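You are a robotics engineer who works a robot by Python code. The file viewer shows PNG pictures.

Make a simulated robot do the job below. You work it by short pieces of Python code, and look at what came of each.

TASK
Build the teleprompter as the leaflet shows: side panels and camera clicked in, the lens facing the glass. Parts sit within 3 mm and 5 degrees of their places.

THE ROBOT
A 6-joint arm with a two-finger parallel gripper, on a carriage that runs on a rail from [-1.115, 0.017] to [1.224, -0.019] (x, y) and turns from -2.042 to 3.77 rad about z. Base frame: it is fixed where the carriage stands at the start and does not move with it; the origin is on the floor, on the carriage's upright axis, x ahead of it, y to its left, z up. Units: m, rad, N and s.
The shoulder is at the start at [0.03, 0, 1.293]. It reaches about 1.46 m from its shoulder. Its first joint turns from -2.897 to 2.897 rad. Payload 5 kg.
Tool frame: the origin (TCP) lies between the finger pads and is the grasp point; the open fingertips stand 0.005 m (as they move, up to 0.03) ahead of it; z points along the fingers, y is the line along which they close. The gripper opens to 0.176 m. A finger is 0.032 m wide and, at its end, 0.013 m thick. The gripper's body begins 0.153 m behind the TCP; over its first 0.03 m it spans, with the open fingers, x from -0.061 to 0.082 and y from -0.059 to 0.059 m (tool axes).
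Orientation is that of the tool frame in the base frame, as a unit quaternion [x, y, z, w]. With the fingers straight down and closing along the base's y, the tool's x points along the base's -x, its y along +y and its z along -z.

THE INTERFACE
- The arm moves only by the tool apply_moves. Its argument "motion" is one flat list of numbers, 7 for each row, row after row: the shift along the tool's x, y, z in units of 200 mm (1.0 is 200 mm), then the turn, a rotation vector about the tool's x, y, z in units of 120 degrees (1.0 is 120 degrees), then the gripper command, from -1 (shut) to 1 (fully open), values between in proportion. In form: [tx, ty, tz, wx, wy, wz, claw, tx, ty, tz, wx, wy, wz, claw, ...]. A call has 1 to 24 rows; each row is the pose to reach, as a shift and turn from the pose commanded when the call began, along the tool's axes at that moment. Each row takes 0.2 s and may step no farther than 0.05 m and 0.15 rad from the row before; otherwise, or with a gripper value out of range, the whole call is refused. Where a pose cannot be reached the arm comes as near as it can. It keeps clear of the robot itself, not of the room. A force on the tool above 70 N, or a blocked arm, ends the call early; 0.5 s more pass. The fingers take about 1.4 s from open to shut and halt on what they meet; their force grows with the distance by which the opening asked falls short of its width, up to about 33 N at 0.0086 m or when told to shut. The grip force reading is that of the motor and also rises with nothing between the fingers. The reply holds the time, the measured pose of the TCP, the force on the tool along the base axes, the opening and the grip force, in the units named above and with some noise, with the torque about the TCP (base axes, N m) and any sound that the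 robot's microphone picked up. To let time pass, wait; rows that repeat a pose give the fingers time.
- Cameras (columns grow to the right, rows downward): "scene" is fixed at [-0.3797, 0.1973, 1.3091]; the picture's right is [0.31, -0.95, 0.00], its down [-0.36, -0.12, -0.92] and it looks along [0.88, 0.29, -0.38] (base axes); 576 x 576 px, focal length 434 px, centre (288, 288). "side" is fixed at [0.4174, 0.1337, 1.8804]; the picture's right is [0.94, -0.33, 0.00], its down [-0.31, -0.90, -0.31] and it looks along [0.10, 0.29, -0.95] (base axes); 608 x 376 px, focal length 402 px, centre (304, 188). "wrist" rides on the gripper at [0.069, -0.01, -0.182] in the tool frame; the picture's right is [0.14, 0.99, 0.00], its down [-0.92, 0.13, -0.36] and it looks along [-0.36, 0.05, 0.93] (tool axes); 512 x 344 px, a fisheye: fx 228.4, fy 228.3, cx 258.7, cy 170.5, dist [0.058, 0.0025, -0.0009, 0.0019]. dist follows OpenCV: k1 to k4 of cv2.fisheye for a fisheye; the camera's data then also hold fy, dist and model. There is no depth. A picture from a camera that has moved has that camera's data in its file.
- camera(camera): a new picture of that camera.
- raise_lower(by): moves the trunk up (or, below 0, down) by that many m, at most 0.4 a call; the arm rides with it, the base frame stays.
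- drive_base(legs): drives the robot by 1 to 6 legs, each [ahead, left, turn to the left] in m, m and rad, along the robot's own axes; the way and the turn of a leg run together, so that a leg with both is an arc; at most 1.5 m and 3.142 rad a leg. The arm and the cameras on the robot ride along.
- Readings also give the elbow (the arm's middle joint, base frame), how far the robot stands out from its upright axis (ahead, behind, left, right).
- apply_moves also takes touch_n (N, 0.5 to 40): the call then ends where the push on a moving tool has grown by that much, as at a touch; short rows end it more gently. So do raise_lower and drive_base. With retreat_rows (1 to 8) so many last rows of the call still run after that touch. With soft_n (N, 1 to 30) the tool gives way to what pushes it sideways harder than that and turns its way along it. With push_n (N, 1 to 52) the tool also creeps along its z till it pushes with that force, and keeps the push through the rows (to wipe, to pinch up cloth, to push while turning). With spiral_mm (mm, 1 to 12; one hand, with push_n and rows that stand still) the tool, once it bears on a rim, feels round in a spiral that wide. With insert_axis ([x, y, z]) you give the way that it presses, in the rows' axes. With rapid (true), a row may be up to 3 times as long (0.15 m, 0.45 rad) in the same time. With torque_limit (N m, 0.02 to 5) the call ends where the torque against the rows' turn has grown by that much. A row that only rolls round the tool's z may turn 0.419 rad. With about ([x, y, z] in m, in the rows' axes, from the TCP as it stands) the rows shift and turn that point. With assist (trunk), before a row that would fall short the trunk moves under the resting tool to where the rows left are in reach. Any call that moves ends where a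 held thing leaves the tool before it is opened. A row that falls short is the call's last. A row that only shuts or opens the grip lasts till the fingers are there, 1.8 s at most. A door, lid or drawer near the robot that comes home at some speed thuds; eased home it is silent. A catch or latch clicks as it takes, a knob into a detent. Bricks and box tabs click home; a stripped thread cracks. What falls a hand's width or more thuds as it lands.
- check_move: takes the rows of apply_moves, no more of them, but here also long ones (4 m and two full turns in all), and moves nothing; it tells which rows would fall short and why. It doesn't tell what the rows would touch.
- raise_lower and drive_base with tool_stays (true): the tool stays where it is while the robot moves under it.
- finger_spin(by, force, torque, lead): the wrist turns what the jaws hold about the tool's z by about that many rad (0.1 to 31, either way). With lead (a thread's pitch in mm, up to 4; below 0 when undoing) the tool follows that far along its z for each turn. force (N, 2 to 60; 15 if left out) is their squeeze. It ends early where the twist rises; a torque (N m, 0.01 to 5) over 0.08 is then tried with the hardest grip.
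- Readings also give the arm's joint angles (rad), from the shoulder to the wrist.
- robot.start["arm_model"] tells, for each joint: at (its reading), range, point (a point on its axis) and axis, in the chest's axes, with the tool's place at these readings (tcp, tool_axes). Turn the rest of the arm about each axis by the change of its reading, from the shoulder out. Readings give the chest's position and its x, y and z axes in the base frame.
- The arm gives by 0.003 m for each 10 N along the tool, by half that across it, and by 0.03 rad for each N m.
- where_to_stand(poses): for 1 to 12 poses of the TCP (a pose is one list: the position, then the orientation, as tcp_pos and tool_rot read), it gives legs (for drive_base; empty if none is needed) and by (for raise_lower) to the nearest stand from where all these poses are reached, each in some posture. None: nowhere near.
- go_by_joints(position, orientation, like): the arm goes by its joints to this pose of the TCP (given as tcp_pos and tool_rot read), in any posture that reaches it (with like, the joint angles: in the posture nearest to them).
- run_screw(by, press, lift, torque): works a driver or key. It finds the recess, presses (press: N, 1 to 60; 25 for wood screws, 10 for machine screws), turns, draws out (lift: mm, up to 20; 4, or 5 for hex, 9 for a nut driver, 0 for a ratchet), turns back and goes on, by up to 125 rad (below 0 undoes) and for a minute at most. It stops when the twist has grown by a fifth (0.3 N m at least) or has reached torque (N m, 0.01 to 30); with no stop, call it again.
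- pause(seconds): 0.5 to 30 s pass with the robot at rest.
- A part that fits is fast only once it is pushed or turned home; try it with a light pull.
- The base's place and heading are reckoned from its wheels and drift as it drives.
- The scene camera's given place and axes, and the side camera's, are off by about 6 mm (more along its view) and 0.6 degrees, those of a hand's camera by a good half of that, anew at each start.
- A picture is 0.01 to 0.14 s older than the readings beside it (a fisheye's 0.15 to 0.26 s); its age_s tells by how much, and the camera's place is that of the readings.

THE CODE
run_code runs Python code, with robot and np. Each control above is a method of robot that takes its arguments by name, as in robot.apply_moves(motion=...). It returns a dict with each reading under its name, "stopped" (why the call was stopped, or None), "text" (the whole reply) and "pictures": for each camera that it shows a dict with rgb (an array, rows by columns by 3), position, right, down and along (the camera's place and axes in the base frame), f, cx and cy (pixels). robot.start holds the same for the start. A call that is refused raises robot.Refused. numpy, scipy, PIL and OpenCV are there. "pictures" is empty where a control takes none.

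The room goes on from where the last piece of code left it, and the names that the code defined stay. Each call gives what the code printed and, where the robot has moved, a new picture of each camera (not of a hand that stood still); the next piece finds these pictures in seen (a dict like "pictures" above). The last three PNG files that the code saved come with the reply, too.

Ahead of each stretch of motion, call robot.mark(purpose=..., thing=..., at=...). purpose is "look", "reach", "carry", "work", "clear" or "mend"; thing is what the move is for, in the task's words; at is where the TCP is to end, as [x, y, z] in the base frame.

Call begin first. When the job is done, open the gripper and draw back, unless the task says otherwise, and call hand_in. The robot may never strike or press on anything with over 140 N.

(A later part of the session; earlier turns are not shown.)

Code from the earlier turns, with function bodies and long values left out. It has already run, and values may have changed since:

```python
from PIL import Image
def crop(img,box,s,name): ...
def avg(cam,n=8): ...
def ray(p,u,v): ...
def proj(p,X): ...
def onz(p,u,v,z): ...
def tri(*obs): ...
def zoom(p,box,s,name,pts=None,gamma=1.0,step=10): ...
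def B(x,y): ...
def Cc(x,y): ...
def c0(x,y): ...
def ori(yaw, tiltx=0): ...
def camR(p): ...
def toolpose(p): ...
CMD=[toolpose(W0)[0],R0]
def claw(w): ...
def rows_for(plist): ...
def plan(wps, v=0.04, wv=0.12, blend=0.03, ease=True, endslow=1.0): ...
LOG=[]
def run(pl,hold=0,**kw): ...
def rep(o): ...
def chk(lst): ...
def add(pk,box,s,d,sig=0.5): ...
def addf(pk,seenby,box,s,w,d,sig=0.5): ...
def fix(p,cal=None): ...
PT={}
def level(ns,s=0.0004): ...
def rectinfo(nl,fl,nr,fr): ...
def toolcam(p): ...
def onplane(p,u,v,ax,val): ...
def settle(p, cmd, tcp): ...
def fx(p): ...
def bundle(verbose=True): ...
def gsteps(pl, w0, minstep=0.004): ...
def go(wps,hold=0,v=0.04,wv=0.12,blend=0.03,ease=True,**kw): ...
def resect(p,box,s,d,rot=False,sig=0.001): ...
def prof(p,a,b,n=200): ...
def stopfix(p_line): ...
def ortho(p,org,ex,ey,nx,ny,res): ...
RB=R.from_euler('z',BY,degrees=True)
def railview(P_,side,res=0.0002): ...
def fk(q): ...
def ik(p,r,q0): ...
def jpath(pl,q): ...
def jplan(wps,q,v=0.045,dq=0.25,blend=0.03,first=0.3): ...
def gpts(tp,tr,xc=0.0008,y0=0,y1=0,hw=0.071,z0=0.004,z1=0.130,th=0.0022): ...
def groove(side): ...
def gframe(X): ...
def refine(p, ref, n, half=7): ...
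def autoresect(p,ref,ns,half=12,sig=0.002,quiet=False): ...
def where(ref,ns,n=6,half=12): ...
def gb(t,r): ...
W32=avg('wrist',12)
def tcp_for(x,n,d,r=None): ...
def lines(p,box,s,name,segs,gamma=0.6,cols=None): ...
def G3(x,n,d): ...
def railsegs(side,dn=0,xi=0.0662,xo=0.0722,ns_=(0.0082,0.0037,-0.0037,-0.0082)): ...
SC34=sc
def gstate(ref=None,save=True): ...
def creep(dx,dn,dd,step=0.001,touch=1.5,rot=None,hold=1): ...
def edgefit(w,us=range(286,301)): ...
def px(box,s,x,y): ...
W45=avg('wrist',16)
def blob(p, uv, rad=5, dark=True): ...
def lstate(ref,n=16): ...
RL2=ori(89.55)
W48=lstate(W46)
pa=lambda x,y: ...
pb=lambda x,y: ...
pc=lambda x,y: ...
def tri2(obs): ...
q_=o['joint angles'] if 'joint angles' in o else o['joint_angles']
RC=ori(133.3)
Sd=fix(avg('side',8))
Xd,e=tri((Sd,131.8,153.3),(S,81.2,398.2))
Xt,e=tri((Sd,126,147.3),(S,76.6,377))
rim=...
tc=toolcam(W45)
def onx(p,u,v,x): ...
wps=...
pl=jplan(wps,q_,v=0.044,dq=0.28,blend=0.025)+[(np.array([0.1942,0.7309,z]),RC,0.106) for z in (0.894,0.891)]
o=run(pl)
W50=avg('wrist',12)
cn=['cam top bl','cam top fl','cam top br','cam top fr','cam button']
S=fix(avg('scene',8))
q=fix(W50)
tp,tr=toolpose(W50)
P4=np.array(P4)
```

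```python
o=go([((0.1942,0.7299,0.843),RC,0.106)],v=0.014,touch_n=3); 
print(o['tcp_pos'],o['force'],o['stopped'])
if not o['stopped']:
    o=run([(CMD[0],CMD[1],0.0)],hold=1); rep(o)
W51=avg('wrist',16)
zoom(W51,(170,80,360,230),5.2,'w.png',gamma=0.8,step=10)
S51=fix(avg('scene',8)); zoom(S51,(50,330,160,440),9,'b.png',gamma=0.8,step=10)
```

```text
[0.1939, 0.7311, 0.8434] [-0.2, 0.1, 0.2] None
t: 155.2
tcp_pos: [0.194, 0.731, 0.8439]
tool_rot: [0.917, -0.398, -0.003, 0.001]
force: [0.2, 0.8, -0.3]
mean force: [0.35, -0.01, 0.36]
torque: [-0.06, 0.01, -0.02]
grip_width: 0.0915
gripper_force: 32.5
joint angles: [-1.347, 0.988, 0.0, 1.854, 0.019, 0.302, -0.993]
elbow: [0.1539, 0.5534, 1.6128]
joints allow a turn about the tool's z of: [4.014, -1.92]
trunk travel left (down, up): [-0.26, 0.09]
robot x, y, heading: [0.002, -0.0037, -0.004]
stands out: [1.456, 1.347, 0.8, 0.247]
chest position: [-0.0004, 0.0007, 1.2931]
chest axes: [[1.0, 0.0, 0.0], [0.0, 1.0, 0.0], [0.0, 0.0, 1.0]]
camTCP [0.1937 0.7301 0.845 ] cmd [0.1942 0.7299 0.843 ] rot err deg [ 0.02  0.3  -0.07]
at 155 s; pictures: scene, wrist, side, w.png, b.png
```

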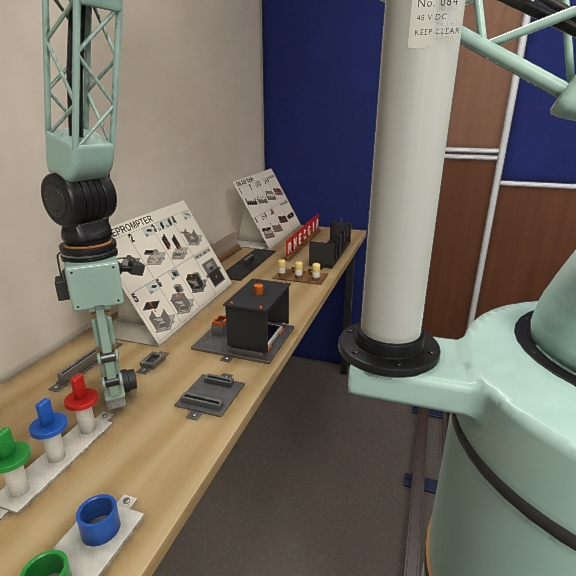

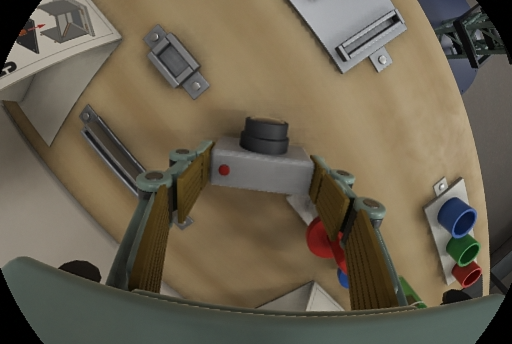

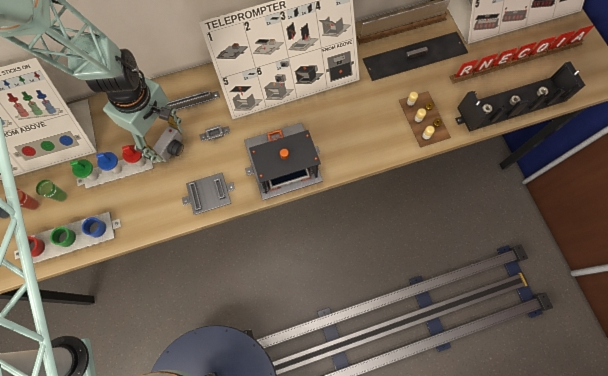

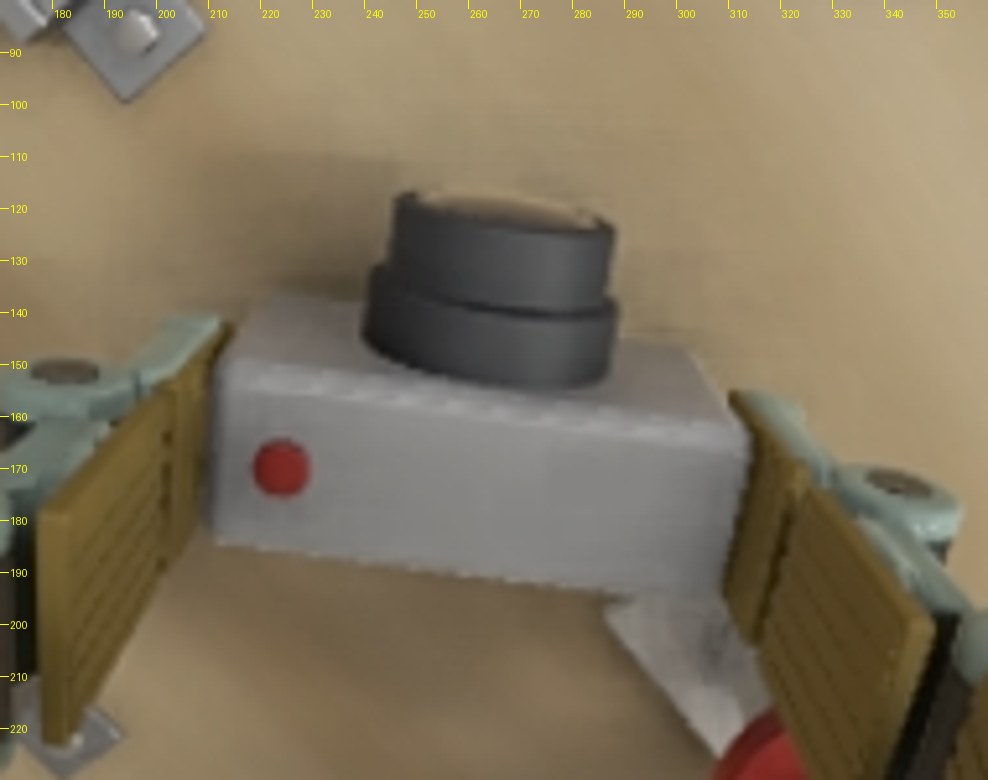

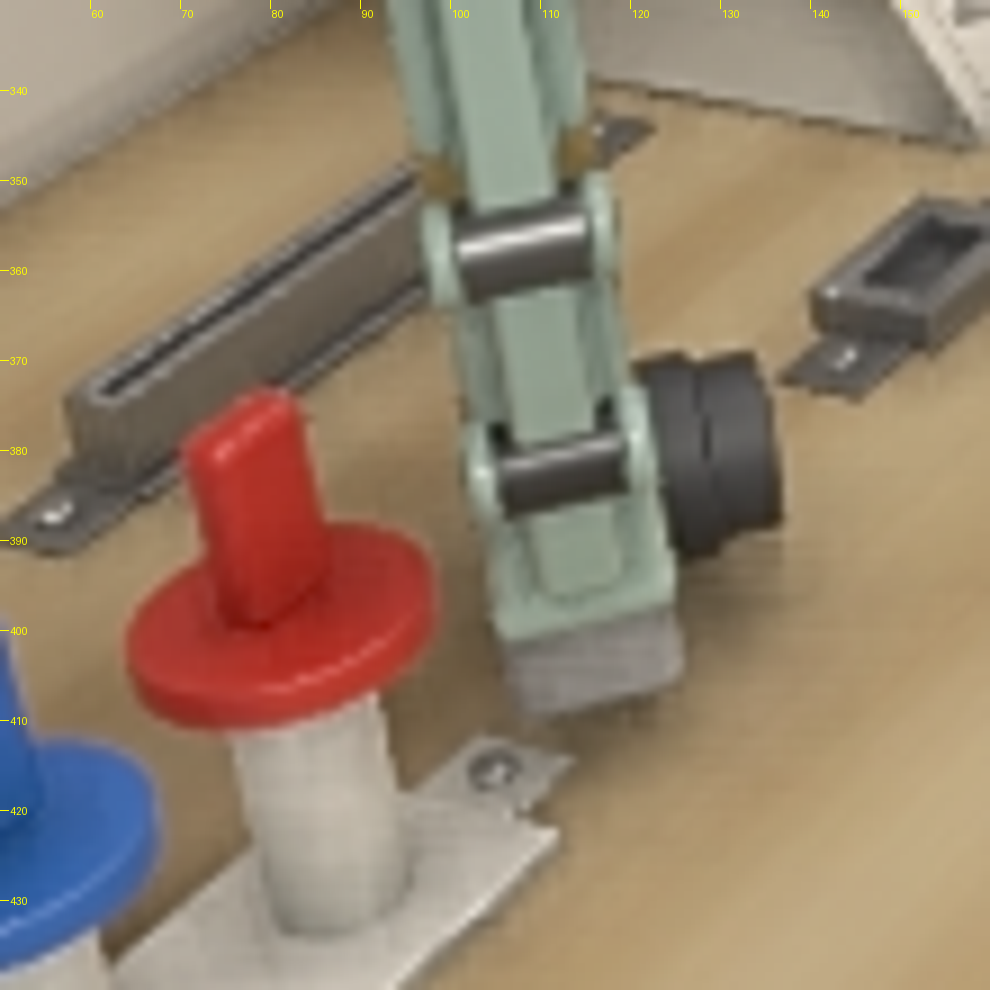

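```python
tc=toolcam(W51)
for n,(x,y),z in [('fr',(213,366),0.0007),('fl',(753,434),0.0007),('bl',(722,598),0.0007),('br',(211,540),0.0007),('bot fr',(273,294),0.053),('bot fl',(691,343),0.053)]:
    print(n,onz(tc,*px((170,80),5.2,x,y),z).round(4))
SH=np.array([0.4997,0.6499,0.8218])
def shoesegs(c,ho=(0.0207,0.0146),hi=(0.0157,0.0096)):
    S=[]
    for hx,hy in (ho,hi):
        P=[c+RB.apply([a*hx,b*hy,0]) for a,b in ((-1,-1),(1,-1),(1,1),(-1,1))]
        S+=[(P[i],P[(i+1)%4]) for i in range(4)]
    return S
ims=[]
for k in ['W12','W18','W34','W43','W39']:
    p=globals()[k]; q=fx(p); u,v=proj(q,SH); lines(q,(int(u)-20,int(v)-20,int(u)+20,int(v)+20),10,'tmp.png',shoesegs(SH),gamma=0.8); ims.append(np.array(Image.open('tmp.png')))
q=fix(SC34); u,v=proj(q,SH); lines(q,(int(u)-12,int(v)-12,int(u)+13,int(v)+13),16,'tmp.png',shoesegs(SH),gamma=0.8); ims.append(np.array(Image.open('tmp.png')))
Image.fromarray(np.vstack([np.hstack(ims[:3]),np.hstack(ims[3:])])).save('a.png')
```

```text
fr [ 0.0155 -0.0449  0.0007]
fl [0.0164 0.0442 0.0007]
bl [-0.0141  0.0458  0.0007]
br [-0.0155 -0.0433  0.0007]
bot fr [ 0.0159 -0.0432  0.053 ]
bot fl [0.0177 0.0429 0.053 ]
at 155 s; pictures: tmp.png, a.png
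```

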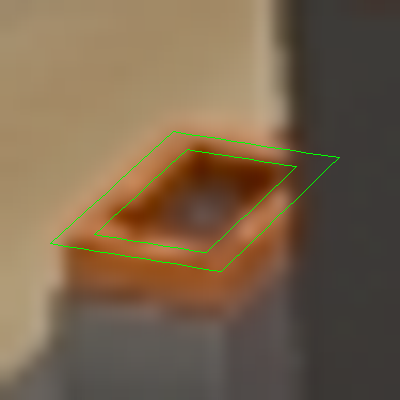

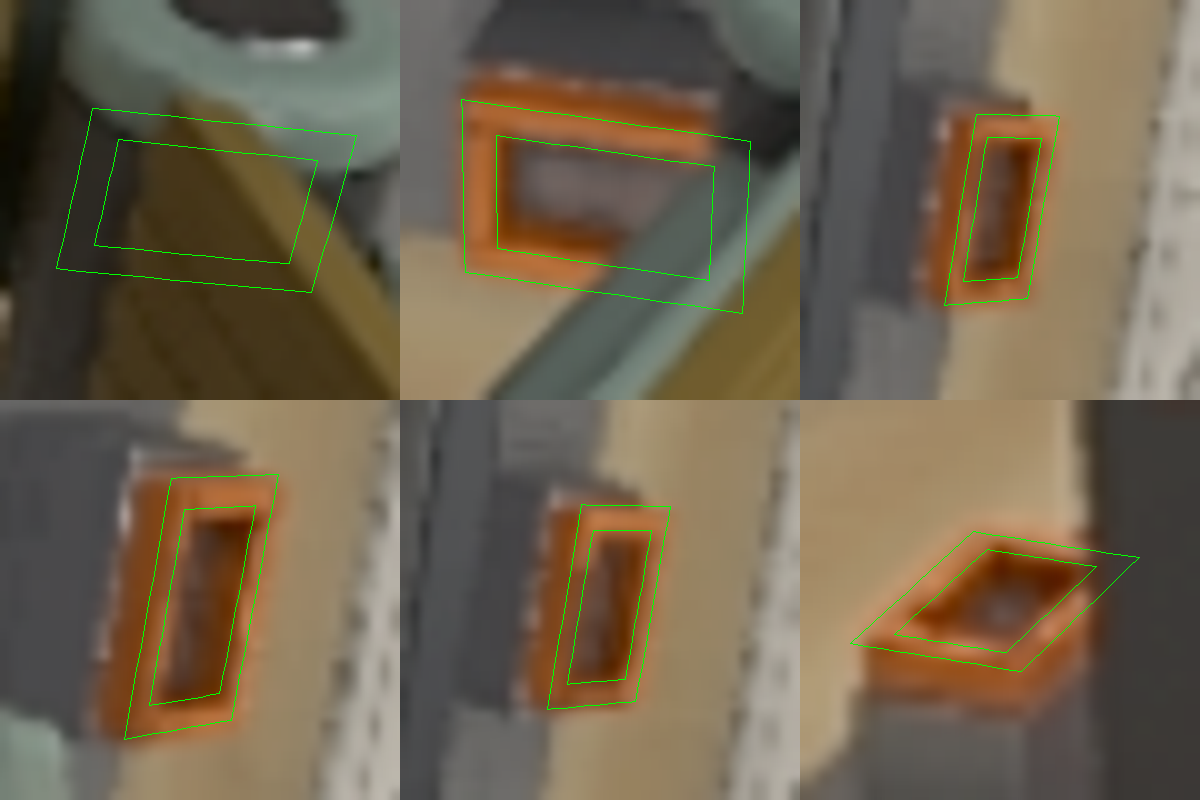

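```python
robot.mark(purpose='carry',thing='camera',at=[0.4997,0.650,0.877])
q_=LOG[-1]['joint angles'] if 'joint angles' in LOG[-1] else LOG[-1]['joint_angles']
RS=ori(88.8); c=CMD[0]; FT=np.array([0.0010,0.0002,0.0645])
T=SH-RS.apply(FT); T[2]=0.8935; print(T)
wps=[((c[0]+0.002,c[1],0.885),RC,0.0),((0.27,0.715,0.935),ori(118),0.0),((0.43,0.675,0.945),ori(92),0.0),((T[0],T[1]+0.002,0.935),RS,0.0),((T[0],T[1],0.906),RS,0.0)]
pl=jplan(wps,q_,v=0.040,dq=0.28,blend=0.02)+[(np.array([T[0],T[1],z]),RS,0.0) for z in (0.901,0.897,0.8945,0.8935)]
print(len(pl))
for p_,r_,w_ in pl: print(p_.round(3),(p_+r_.apply([0.042,0,0.026])).round(3))
ck=robot.check_move(motion=rows_for(pl[:24]))['text']; print(ck)
if 'every row' in ck:
    o=run(pl); rep(o)
    W52=avg('wrist',16)
    zoom(W52,(130,20,400,250),3.7,'w.png',gamma=0.8,step=10)
    S52=fix(avg('scene',16)); zoom(S52,(195,285,250,340),18,'b.png',gamma=0.7,step=5)
```

```text
[0.4999209  0.65089559 0.8935    ]
17
[0.195 0.73  0.853] [0.223 0.699 0.827]
[0.197 0.73  0.875] [0.226 0.699 0.849]
[0.22  0.725 0.901] [0.246 0.692 0.875]
[0.25  0.719 0.922] [0.272 0.683 0.896]
[0.284 0.712 0.935] [0.302 0.674 0.909]
[0.32  0.703 0.938] [0.334 0.663 0.912]
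[0.356 0.693 0.94 ] [0.366 0.653 0.914]
[0.393 0.684 0.943] [0.398 0.643 0.917]
[0.429 0.675 0.944] [0.431 0.633 0.918]
[0.464 0.664 0.94 ] [0.465 0.622 0.914]
[0.494 0.655 0.931] [0.493 0.613 0.905]
[0.5   0.651 0.913] [0.499 0.609 0.887]
[0.5   0.651 0.906] [0.499 0.609 0.88 ]
[0.5   0.651 0.901] [0.499 0.609 0.875]
[0.5   0.651 0.897] [0.499 0.609 0.871]
[0.5   0.651 0.894] [0.499 0.609 0.868]
[0.5   0.651 0.894] [0.499 0.609 0.867]
every row is in reach
t: 158.8
tcp_pos: [0.4991, 0.6516, 0.8942]
tool_rot: [-0.7, 0.715, 0.002, -0.001]
force: [0.1, 0.1, -1.6]
torque: [-0.03, 0.01, -0.02]
grip_width: 0.0915
gripper_force: 32.5
joint angles: [-0.944, 0.958, 0.0, 1.731, 0.009, 0.452, -0.614]
elbow: [0.3575, 0.4516, 1.6289]
joints allow a turn about the tool's z of: [3.491, -2.269]
trunk travel left (down, up): [-0.26, 0.09]
robot x, y, heading: [0.002, -0.0037, -0.004]
stands out: [1.456, 1.347, 0.722, 0.247]
chest position: [-0.0003, 0.0007, 1.2931]
chest axes: [[1.0, 0.0, 0.0], [0.0, 1.0, 0.0], [0.0, 0.0, 1.0]]
camTCP [0.4989 0.6521 0.892 ] cmd [0.4999 0.6509 0.8935] rot err deg [0.21 0.13 0.08]
at 159 s; pictures: scene, wrist, side, w.png, b.png
```

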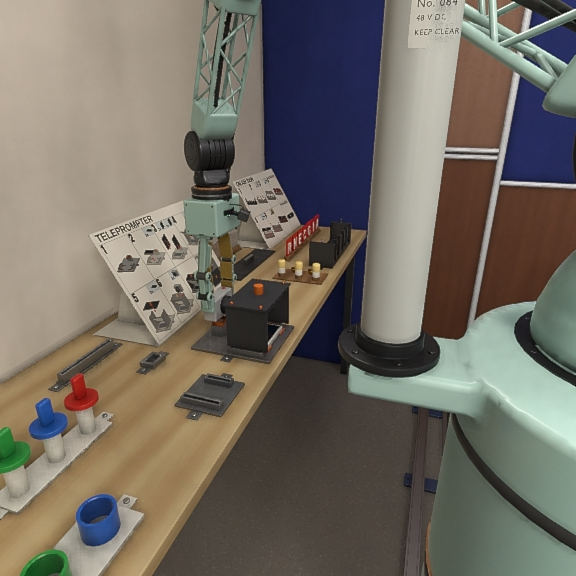

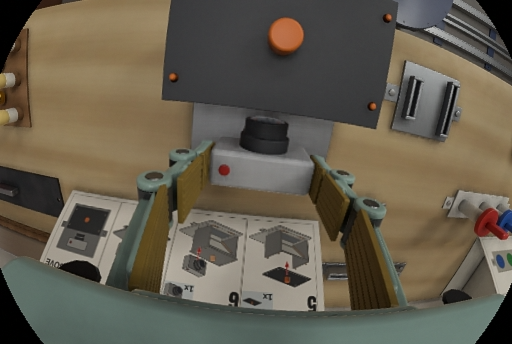

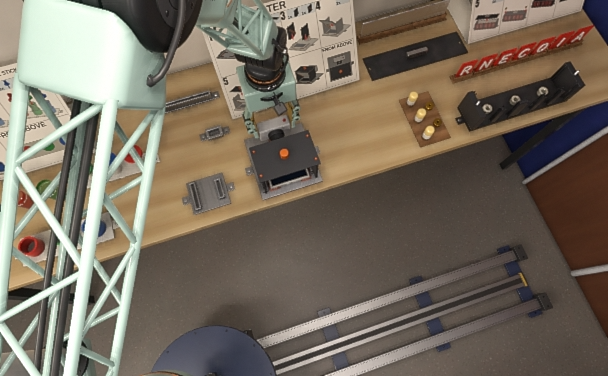

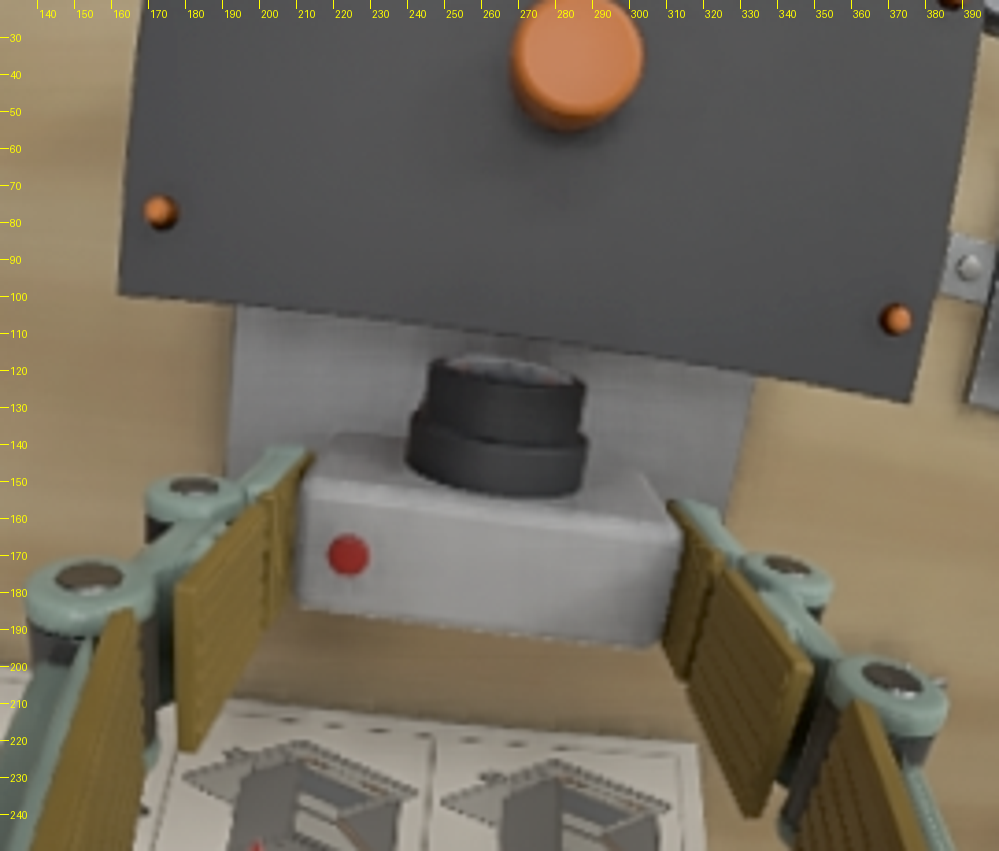

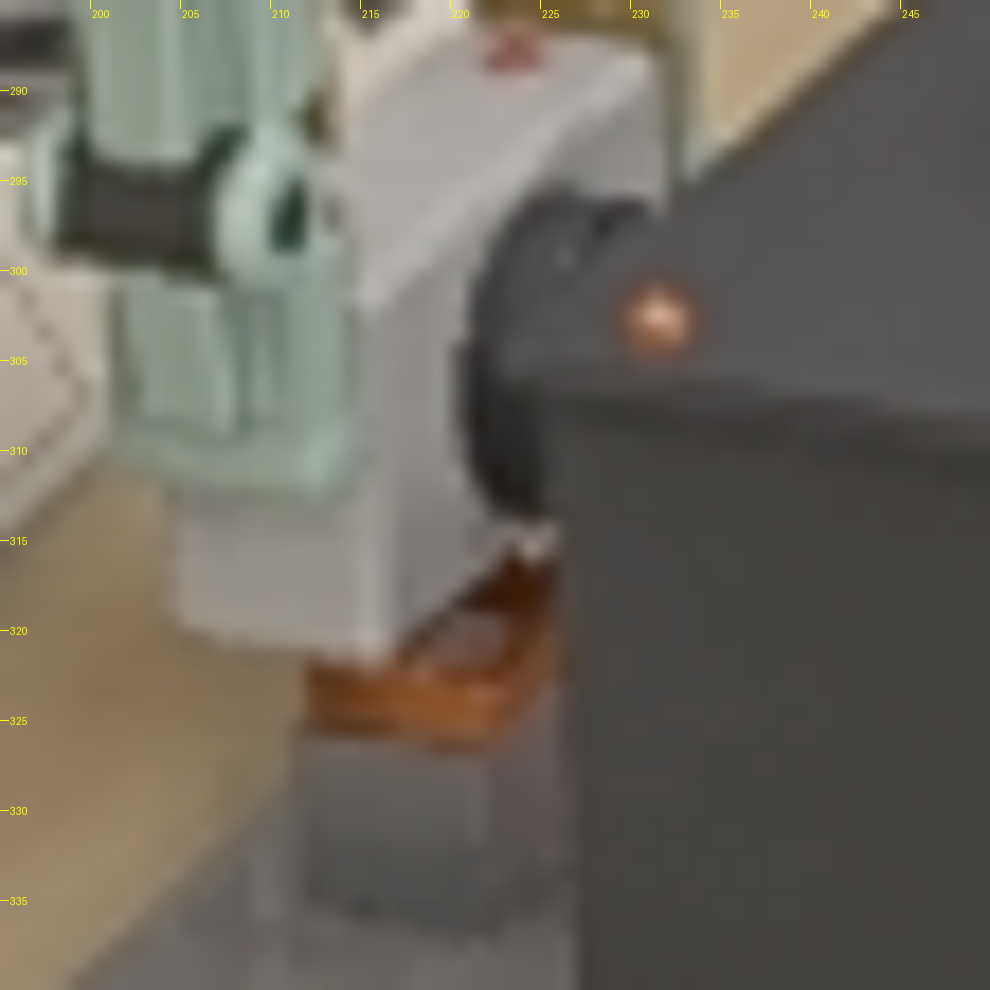

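```python
def pinblob(p,uv,rad=6):
    im=p['rgb'].astype(float); u0,v0=uv
    for _ in range(4):
        U,V=np.meshgrid(np.arange(int(u0)-rad-1,int(u0)+rad+2),np.arange(int(v0)-rad-1,int(v0)+rad+2)); pa=im[V,U]
        w=np.clip(pa[...,0]-pa[...,2]-35,0,None)*np.clip(pa[...,0]-80,0,None)*(np.hypot(U+.5-u0,V+.5-v0)<rad)
        u0,v0=((U+.5)*w).sum()/w.sum(),((V+.5)*w).sum()/w.sum()
    return (u0,v0)
def cstate():
    w=avg('wrist',16); q=fix(w)
    d={n:pinblob(w,proj(q,PT[n])) for n in ['PR pin far','PL pin far','PL pin near']}
    w['off']=np.zeros(3)
    for n in ['rack screwR','rack screwL']:
        uv,c=refine(fx(w),fx(W48),n,7)
        if c>0.7: d[n]=tuple(uv)
    t=resect(w,(0,0),1,d,sig=0.0015); r=toolpose(w)[1]
    print(list(d),'tcp',t.round(4),'foot-shoe',(t+r.apply(FT)-SH).round(4),'rot err',np.degrees((r*RS.inv()).as_rotvec()).round(2))
    return w,t,r
W52,t,r=cstate()
def boxsegs(t,r,c,h):
    P={(a,b,e):t+r.apply(np.array(c)+np.array(h)*[a,b,e]) for a in (-1,1) for b in (-1,1) for e in (-1,1)}
    return [(P[k],P[m]) for k in P for m in P if sum(x!=y for x,y in zip(k,m))==1 and k<m]
segs=boxsegs(t,r,(0.001,0.0002,0.0268),(0.0158,0.045,0.0262))+boxsegs(t,r,(0.001,0.0002,0.0588),(0.009,0.015,0.0057))
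lines(S52,(195,285,250,340),18,'a.png',segs+shoesegs(SH+[0,0,0.0008]),gamma=0.7,cols=[(0,255,0)]*12+[(0,255,255)]*12+[(255,255,0)]*8)
zoom(W52,(130,0,470,160),3,'w.png',gamma=0.8,step=20,pts=proj(fx(W52),np.array([PT[n] for n in ['PR pin far','PL pin far','PL pin near','rack screwR','rack screwL','rack near-right','rack near-left','base far-left','base far-right']])))
```

```text
off [ 1.2 -0.1  2. ] res px [ 0.4 -0.  -0.5  0.5  0.1 -1.   0.   1. ]
['PR pin far', 'PL pin far', 'PL pin near', 'rack screwL'] tcp [0.5001 0.6519 0.8939] foot-shoe [0.     0.0013 0.0076] rot err [0.21 0.13 0.08]
at 159 s; pictures: a.png, w.png
```

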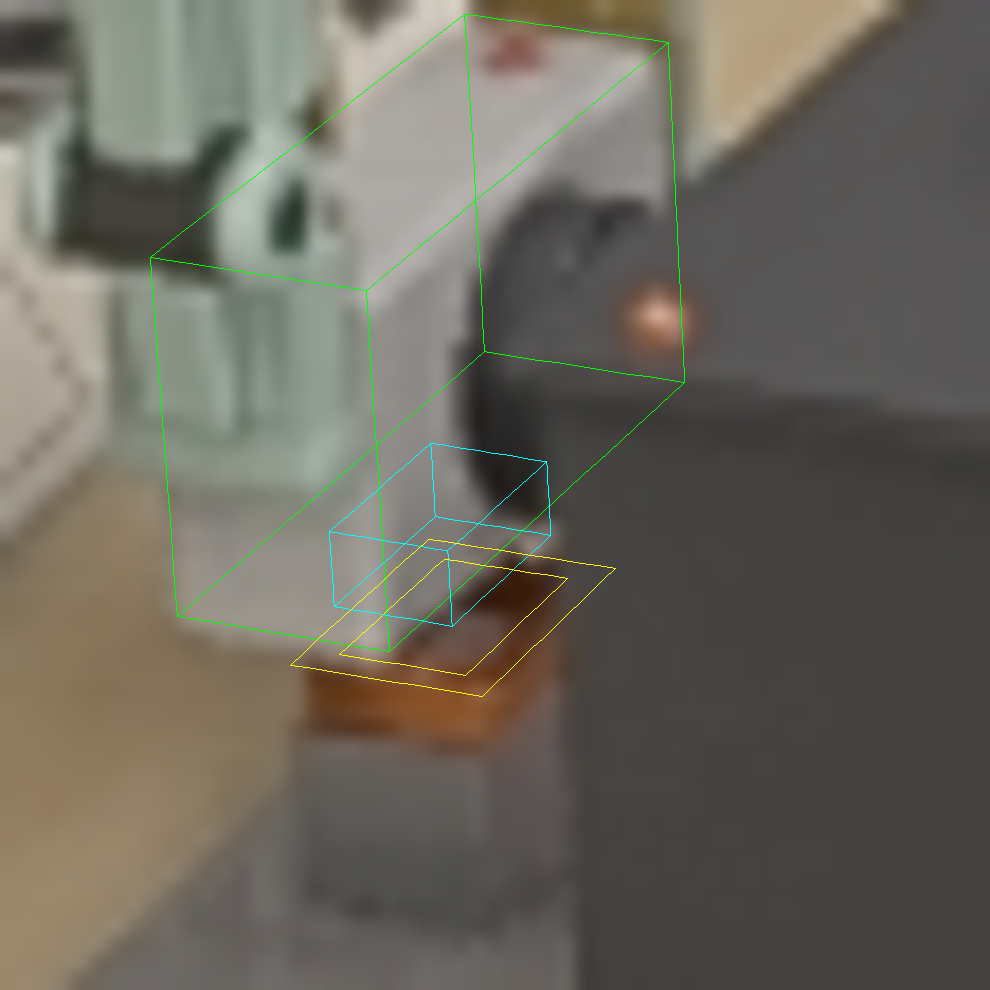

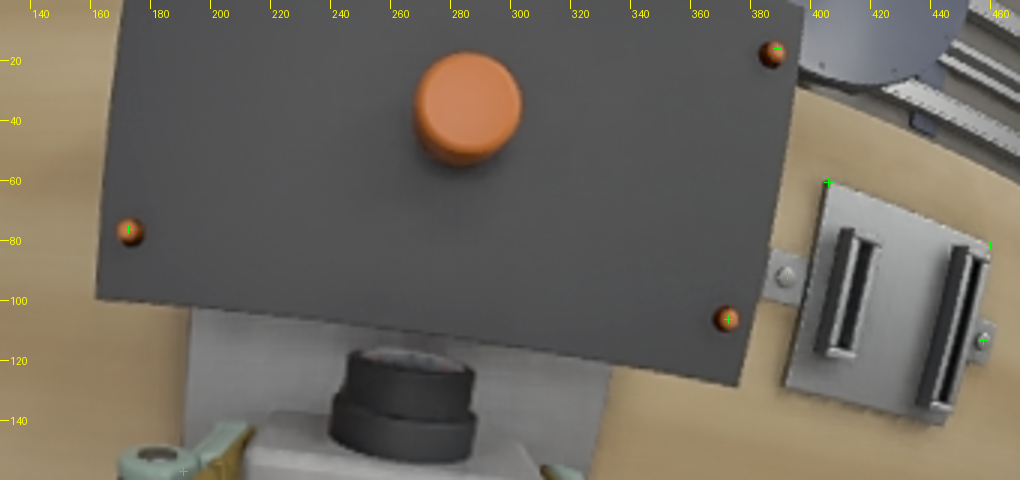

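```python
a=CMD[0].copy(); b1=a+[-0.0001,-0.0009,-0.003]; b=np.r_[b1[:2],0.872]
pl=[(a+(b1-a)*0.5,RS,0.0),(b1,RS,0.0)]+[(np.r_[b1[:2],z],RS,0.0) for z in np.arange(b1[2]-0.0013,0.872,-0.0013)]
o=run(pl,touch_n=3.5)
if o['stopped']: stopfix((b1,b,RS))
print(o['text']); print(CMD[0])
W53,t,r=cstate()
S53=fix(avg('scene',16)); zoom(S53,(195,285,250,340),18,'b.png',gamma=0.7,step=5)
```

```text
STOPPED stopped in row 7: the force on the tool changed by as much as was asked; the commanded pose now lies on the row's line, as far along as the tool got
t: 160.8
tcp_pos: [0.4997, 0.6497, 0.8882]
tool_rot: [-0.7, 0.714, 0.0, -0.002]
force: [1.0, -0.2, -0.4]
torque: [-0.01, 0.0, -0.01]
grip_width: 0.0915
gripper_force: 32.2
joint angles: [-0.944, 0.965, 0.0, 1.73, 0.005, 0.45, -0.611]
elbow: [0.3569, 0.4546, 1.6242]
joints allow a turn about the tool's z of: [3.491, -2.269]
trunk travel left (down, up): [-0.26, 0.09]
robot x, y, heading: [0.002, -0.0037, -0.004]
stands out: [1.456, 1.347, 0.722, 0.247]
chest position: [-0.0004, 0.0007, 1.2931]
chest axes: [[1.0, 0.0, 0.0], [0.0, 1.0, 0.0], [0.0, 0.0, 1.0]]
stopped in row 7: the force on the tool changed by as much as was asked; the commanded pose now lies on the row's line, as far along as the tool got
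[0.4998209  0.64999559 0.88763791]
off [ 1.2  1.3 -0.7] res px [ 0.4 -0.3 -0.3  0.7 -0.1 -1.  -0.3  1.3]
['PR pin far', 'PL pin far', 'PL pin near', 'rack screwL'] tcp [0.5001 0.6498 0.8864] foot-shoe [-0.     -0.0012  0.0001] rot err [-0.13  0.19  0.08]
at 161 s; pictures: scene, wrist, side, b.png
```

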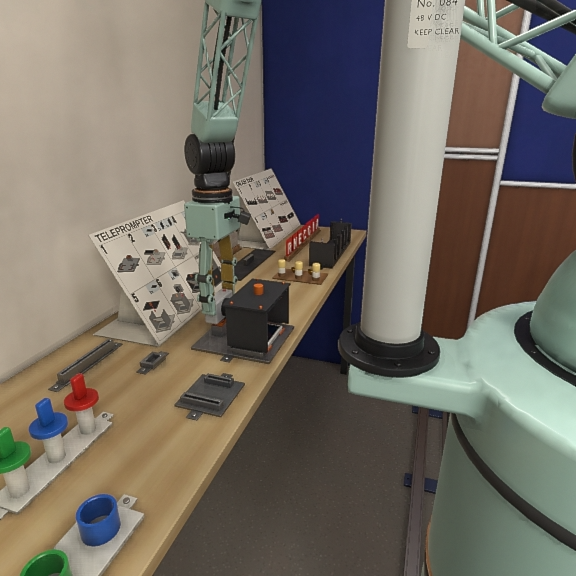

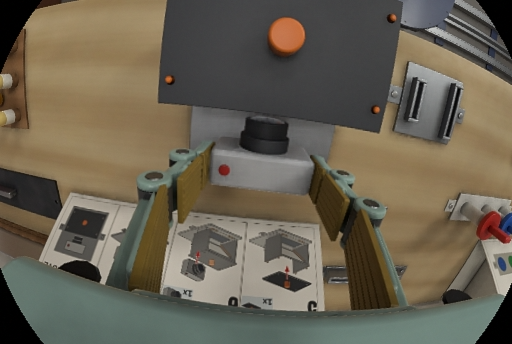

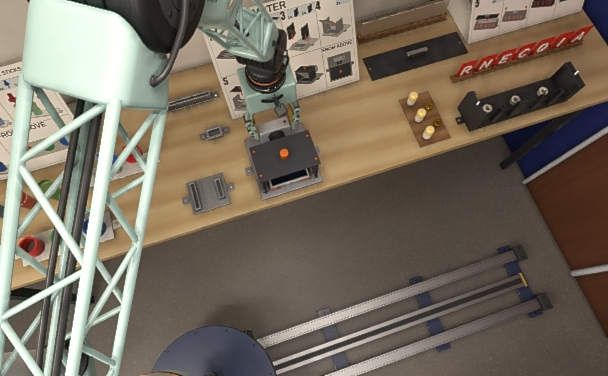

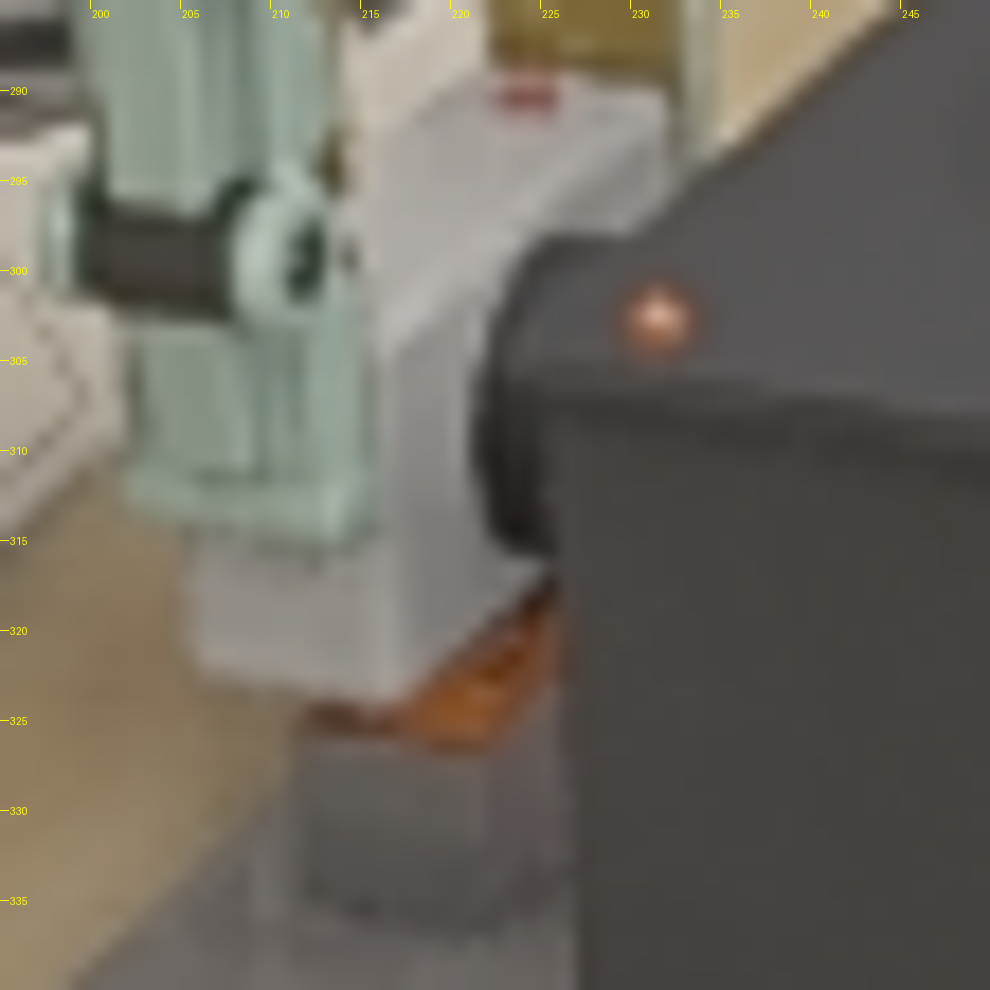

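```python
robot.mark(purpose='work',thing='camera (click into the shoe)',at=[0.4999,0.651,0.877])
a=CMD[0].copy()
pl=[(a+[0,min(0.0013,0.0004*i),0],RS,0.0) for i in range(1,11)]
o=run(pl,push_n=3)
print(o['text'])
W54,t,r=cstate()
S54=fix(avg('scene',16)); zoom(S54,(195,285,250,340),18,'b.png',gamma=0.7,step=5)
```

```text
t: 162.9
tcp_pos: [0.5001, 0.6498, 0.8881]
tool_rot: [-0.701, 0.714, 0.001, -0.005]
force: [-1.0, -3.1, 0.7]
mean force: [-0.9, -3.3, 0.6]
torque: [-0.21, 0.12, 0.02]
grip_width: 0.0915
gripper_force: 32.4
joint angles: [-0.942, 0.967, 0.0, 1.726, 0.007, 0.457, -0.614]
elbow: [0.3589, 0.4555, 1.6235]
joints allow a turn about the tool's z of: [3.491, -2.269]
trunk travel left (down, up): [-0.26, 0.09]
robot x, y, heading: [0.002, -0.0037, -0.004]
stands out: [1.456, 1.347, 0.723, 0.247]
chest position: [-0.0004, 0.0006, 1.2931]
chest axes: [[1.0, 0.0, 0.0], [0.0, 1.0, 0.0001], [0.0, -0.0001, 1.0]]
off [-0.4  0.6  0.1] res px [ 0.5 -0.3 -0.6  0.8  0.  -1.1 -0.   1.2]
['PR pin far', 'PL pin far', 'PL pin near', 'rack screwL'] tcp [0.5004 0.6504 0.8871] foot-shoe [ 0.0001 -0.0007  0.0008] rot err [-0.22  0.33  0.24]
at 163 s; pictures: scene, wrist, side, b.png
```

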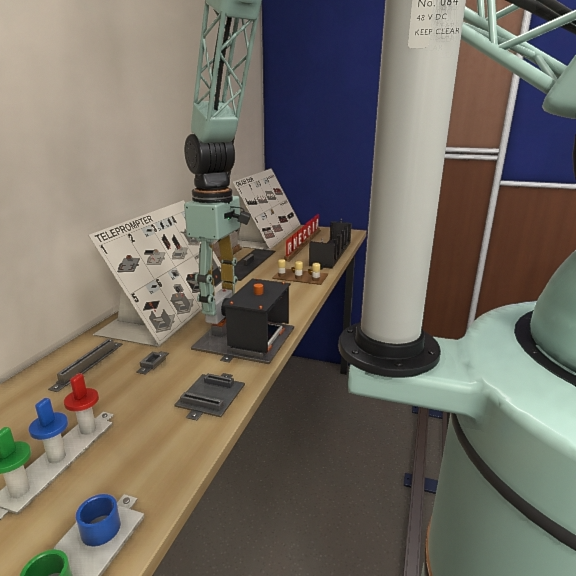

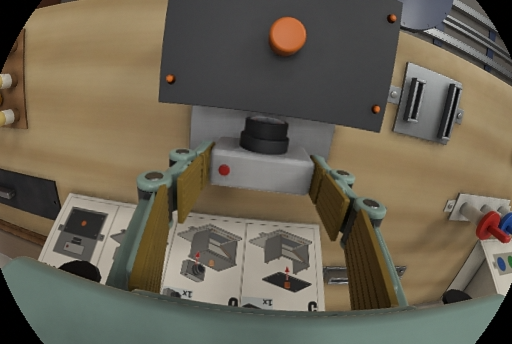

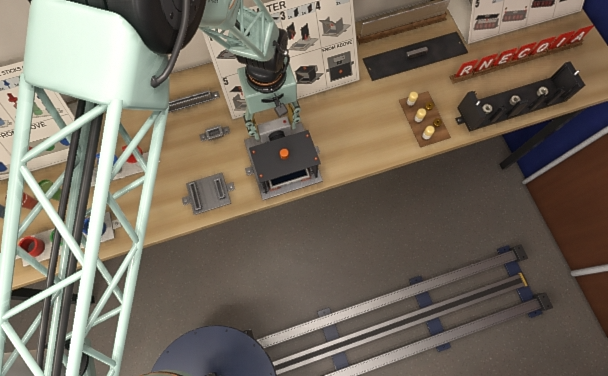

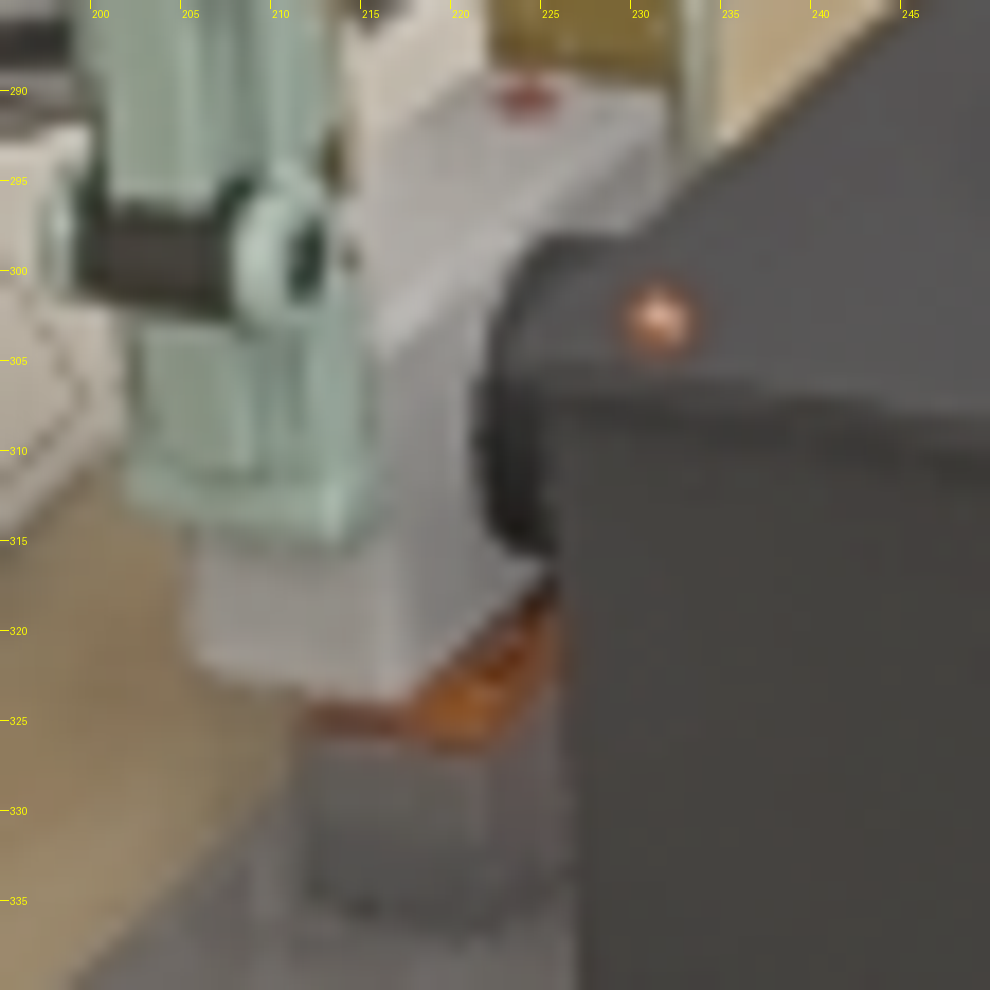

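```python
c_=robot.camera(camera='wrist'); print([k for k in c_.keys()]); print(c_['text'][:400])
print(np.degrees((toolpose(W52)[1]*RS.inv()).as_rotvec()))
for w_ in (W51,W52,W53,W54):
    pass
ims=[]
for w_ in (W51,W54):
    zoom(w_,(205,110,320,200),8,'tmp.png',gamma=0.8,step=10); ims.append(np.array(Image.open('tmp.png')))
Image.fromarray(np.vstack(ims)).save('a.png')
for o_ in LOG[-12:]: print(o_['t'],o_['tcp_pos'],o_['force'],o_['torque'])
```

```text
['stopped', 'text', 'taken', 'pictures']
taken
[0.21415846 0.13317265 0.07703659]
138.1 [0.7497, 0.6632, 0.8171] [0.0, 0.1, 0.0] [-0.01, 0.0, 0.0]
141.8 [0.4994, 0.5415, 0.9546] [-0.4, -0.1, -0.9] [-0.02, -0.03, -0.02]
143.2 [0.4964, 0.5435, 0.95] [0.2, -0.8, -1.5] [-0.02, 0.01, -0.05]
144.4 [0.4982, 0.5425, 0.9486] [-0.5, -0.4, -1.3] [-0.02, 0.0, -0.01]
147.5 [0.4982, 0.5435, 0.9401] [0.9, 0.0, -0.2] [0.03, 0.11, 0.0]
148.3 [0.4981, 0.5435, 0.9401] [0.1, 0.5, 0.9] [0.0, 0.03, 0.0]
151.7 [0.1938, 0.7324, 0.8918] [0.3, 0.3, 0.3] [-0.01, 0.01, -0.04]
154.0 [0.1939, 0.7311, 0.8434] [-0.2, 0.1, 0.2] [-0.02, 0.01, 0.0]
155.2 [0.194, 0.731, 0.8439] [0.2, 0.8, -0.3] [-0.06, 0.01, -0.02]
158.8 [0.4991, 0.6516, 0.8942] [0.1, 0.1, -1.6] [-0.03, 0.01, -0.02]
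160.8 [0.4997, 0.6497, 0.8882] [1.0, -0.2, -0.4] [-0.01, 0.0, -0.01]
162.9 [0.5001, 0.6498, 0.8881] [-1.0, -3.1, 0.7] [-0.21, 0.12, 0.02]
at 163 s; pictures: tmp.png, a.png
```

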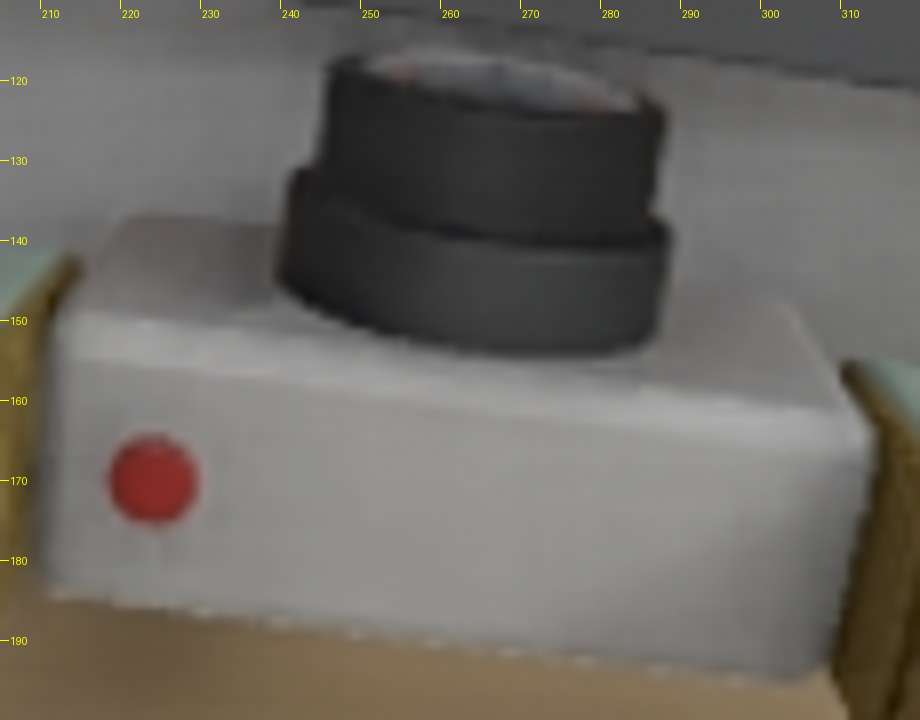

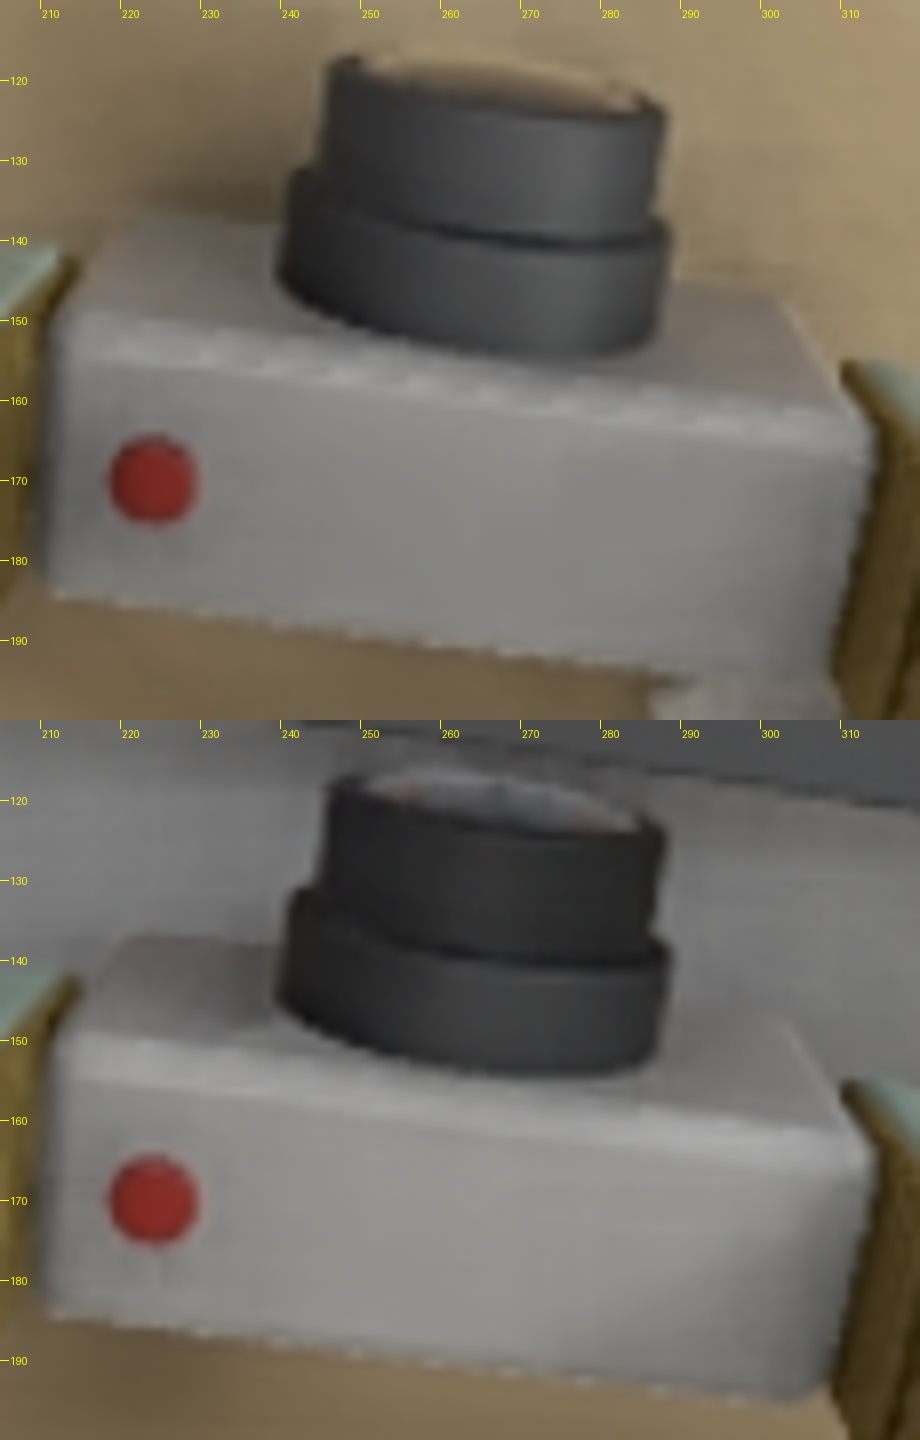

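```python
ims=[]
for p in (S51,S52,S53):
    im=np.clip(255*(p['rgb']/150.)**0.7,0,255).astype(np.uint8)
    ims.append(np.array(Image.fromarray(im).crop((210,310,230,330)).resize((440,440),Image.NEAREST)))
r2=[]
for p in (S51,S52,S53):
    im=np.clip(255*(p['rgb']/150.)**0.7,0,255).astype(np.uint8)
    r2.append(np.array(Image.fromarray(im).crop((210,310,230,330)).resize((440,440),Image.BICUBIC)))
Image.fromarray(np.vstack([np.hstack(ims),np.hstack(r2)])).save('a.png')
for p in (S51,S52):
    print('    ',list(range(214,228)))
    for v in range(313,325): print(v,p['rgb'][v,214:228].mean(1).round().astype(int))
t52=toolpose(W52)[0]+W52['off']; r52=toolpose(W52)[1]
for lab_,X in [('body fl bottom',(0.0168,0.045,0.053)),('body fr bottom',(0.0168,-0.045,0.053)),('body bl bottom',(-0.0148,0.045,0.053)),('foot fl',(0.010,0.015,0.0645)),('foot fr',(0.010,-0.015,0.0645))]: print(lab_,proj(S52,t52+r52.apply(X)).round(1))
print(proj(S52,SH+[0,0.001,0])-proj(S52,SH),proj(S52,SH+[0.001,0,0])-proj(S52,SH),proj(S52,SH+[0,0,0.001])-proj(S52,SH))
```

```text
[214, 215, 216, 217, 218, 219, 220, 221, 222, 223, 224, 225, 226, 227]
313 [118 118 120 122 123 125 129 131 132 134 141 117  43  34]
314 [119 120 121 124 129 132 138 139 137 139 145 117  44  35]
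315 [120 121 126 131 120 104 101 109 113 126 128  70  32  37]
316 [122 126 132 121 101  70  39  56  69  81  94  79  42  37]
317 [128 132 121 103  67  35  25  32  30  29  30  41  35  37]
318 [134 119 120  86  38  31  28  32  24  18  31  70  38  37]
319 [ 96  86  85  41  32  40  47  43  38  39  92 143  58  34]
320 [ 86  61  38  33  44  47  61  56  53  94 133 104  42  35]
321 [102  90  61  62  63  61  59  58  72 116  89  66  35  37]
322 [ 72  83  90 101 107  96  86  73  72  67  59  65  38  38]
323 [64 66 68 68 69 73 69 82 71 57 62 72 46 38]
324 [68 69 65 66 66 68 69 72 62 60 68 62 42 38]
     [214, 215, 216, 217, 218, 219, 220, 221, 222, 223, 224, 225, 226, 227]
313 [115 122 111  95  93  93  91  84  42  29  22  33  37  38]
314 [114 122 110  91  88  89  87  71  72  77  67  75  42  38]
315 [119 125 109  91  88  89  88  73  74  50  99  65  39  39]
316 [119 129 109  88  88  88  90  84  47  16  33  28  39  39]
317 [117 129 109  84  89  92  79  35  18  15  16  23  40  40]
318 [117 130 110  86  91  77  35  17  14  15  18  29  41  39]
319 [119 133 110  85  61  38  53  50  43  27  26  35  40  39]
320 [122 142 111  58  34  51  54  51  50  33  33  45  40  39]
321 [ 87 108  84  41  54  56  56  49  42  29  43  49  38  39]
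322 [43 60 55 55 68 52 42 41 35 42 48 49 37 38]
323 [36 41 49 53 57 59 55 67 61 50 50 60 44 38]
324 [41 47 51 58 58 58 59 62 52 48 58 59 43 38]
body fl bottom [216.7 321.2]
body fr bottom [233.1 306.2]
body bl bottom [204.9 319.2]
foot fl [220.2 319.7]
foot fr [225.6 314.7]
[-0.36324573 -0.05484538] [ 0.17645611 -0.17089605] [-0.02360838 -0.35851925]
at 163 s; pictures: a.png
```

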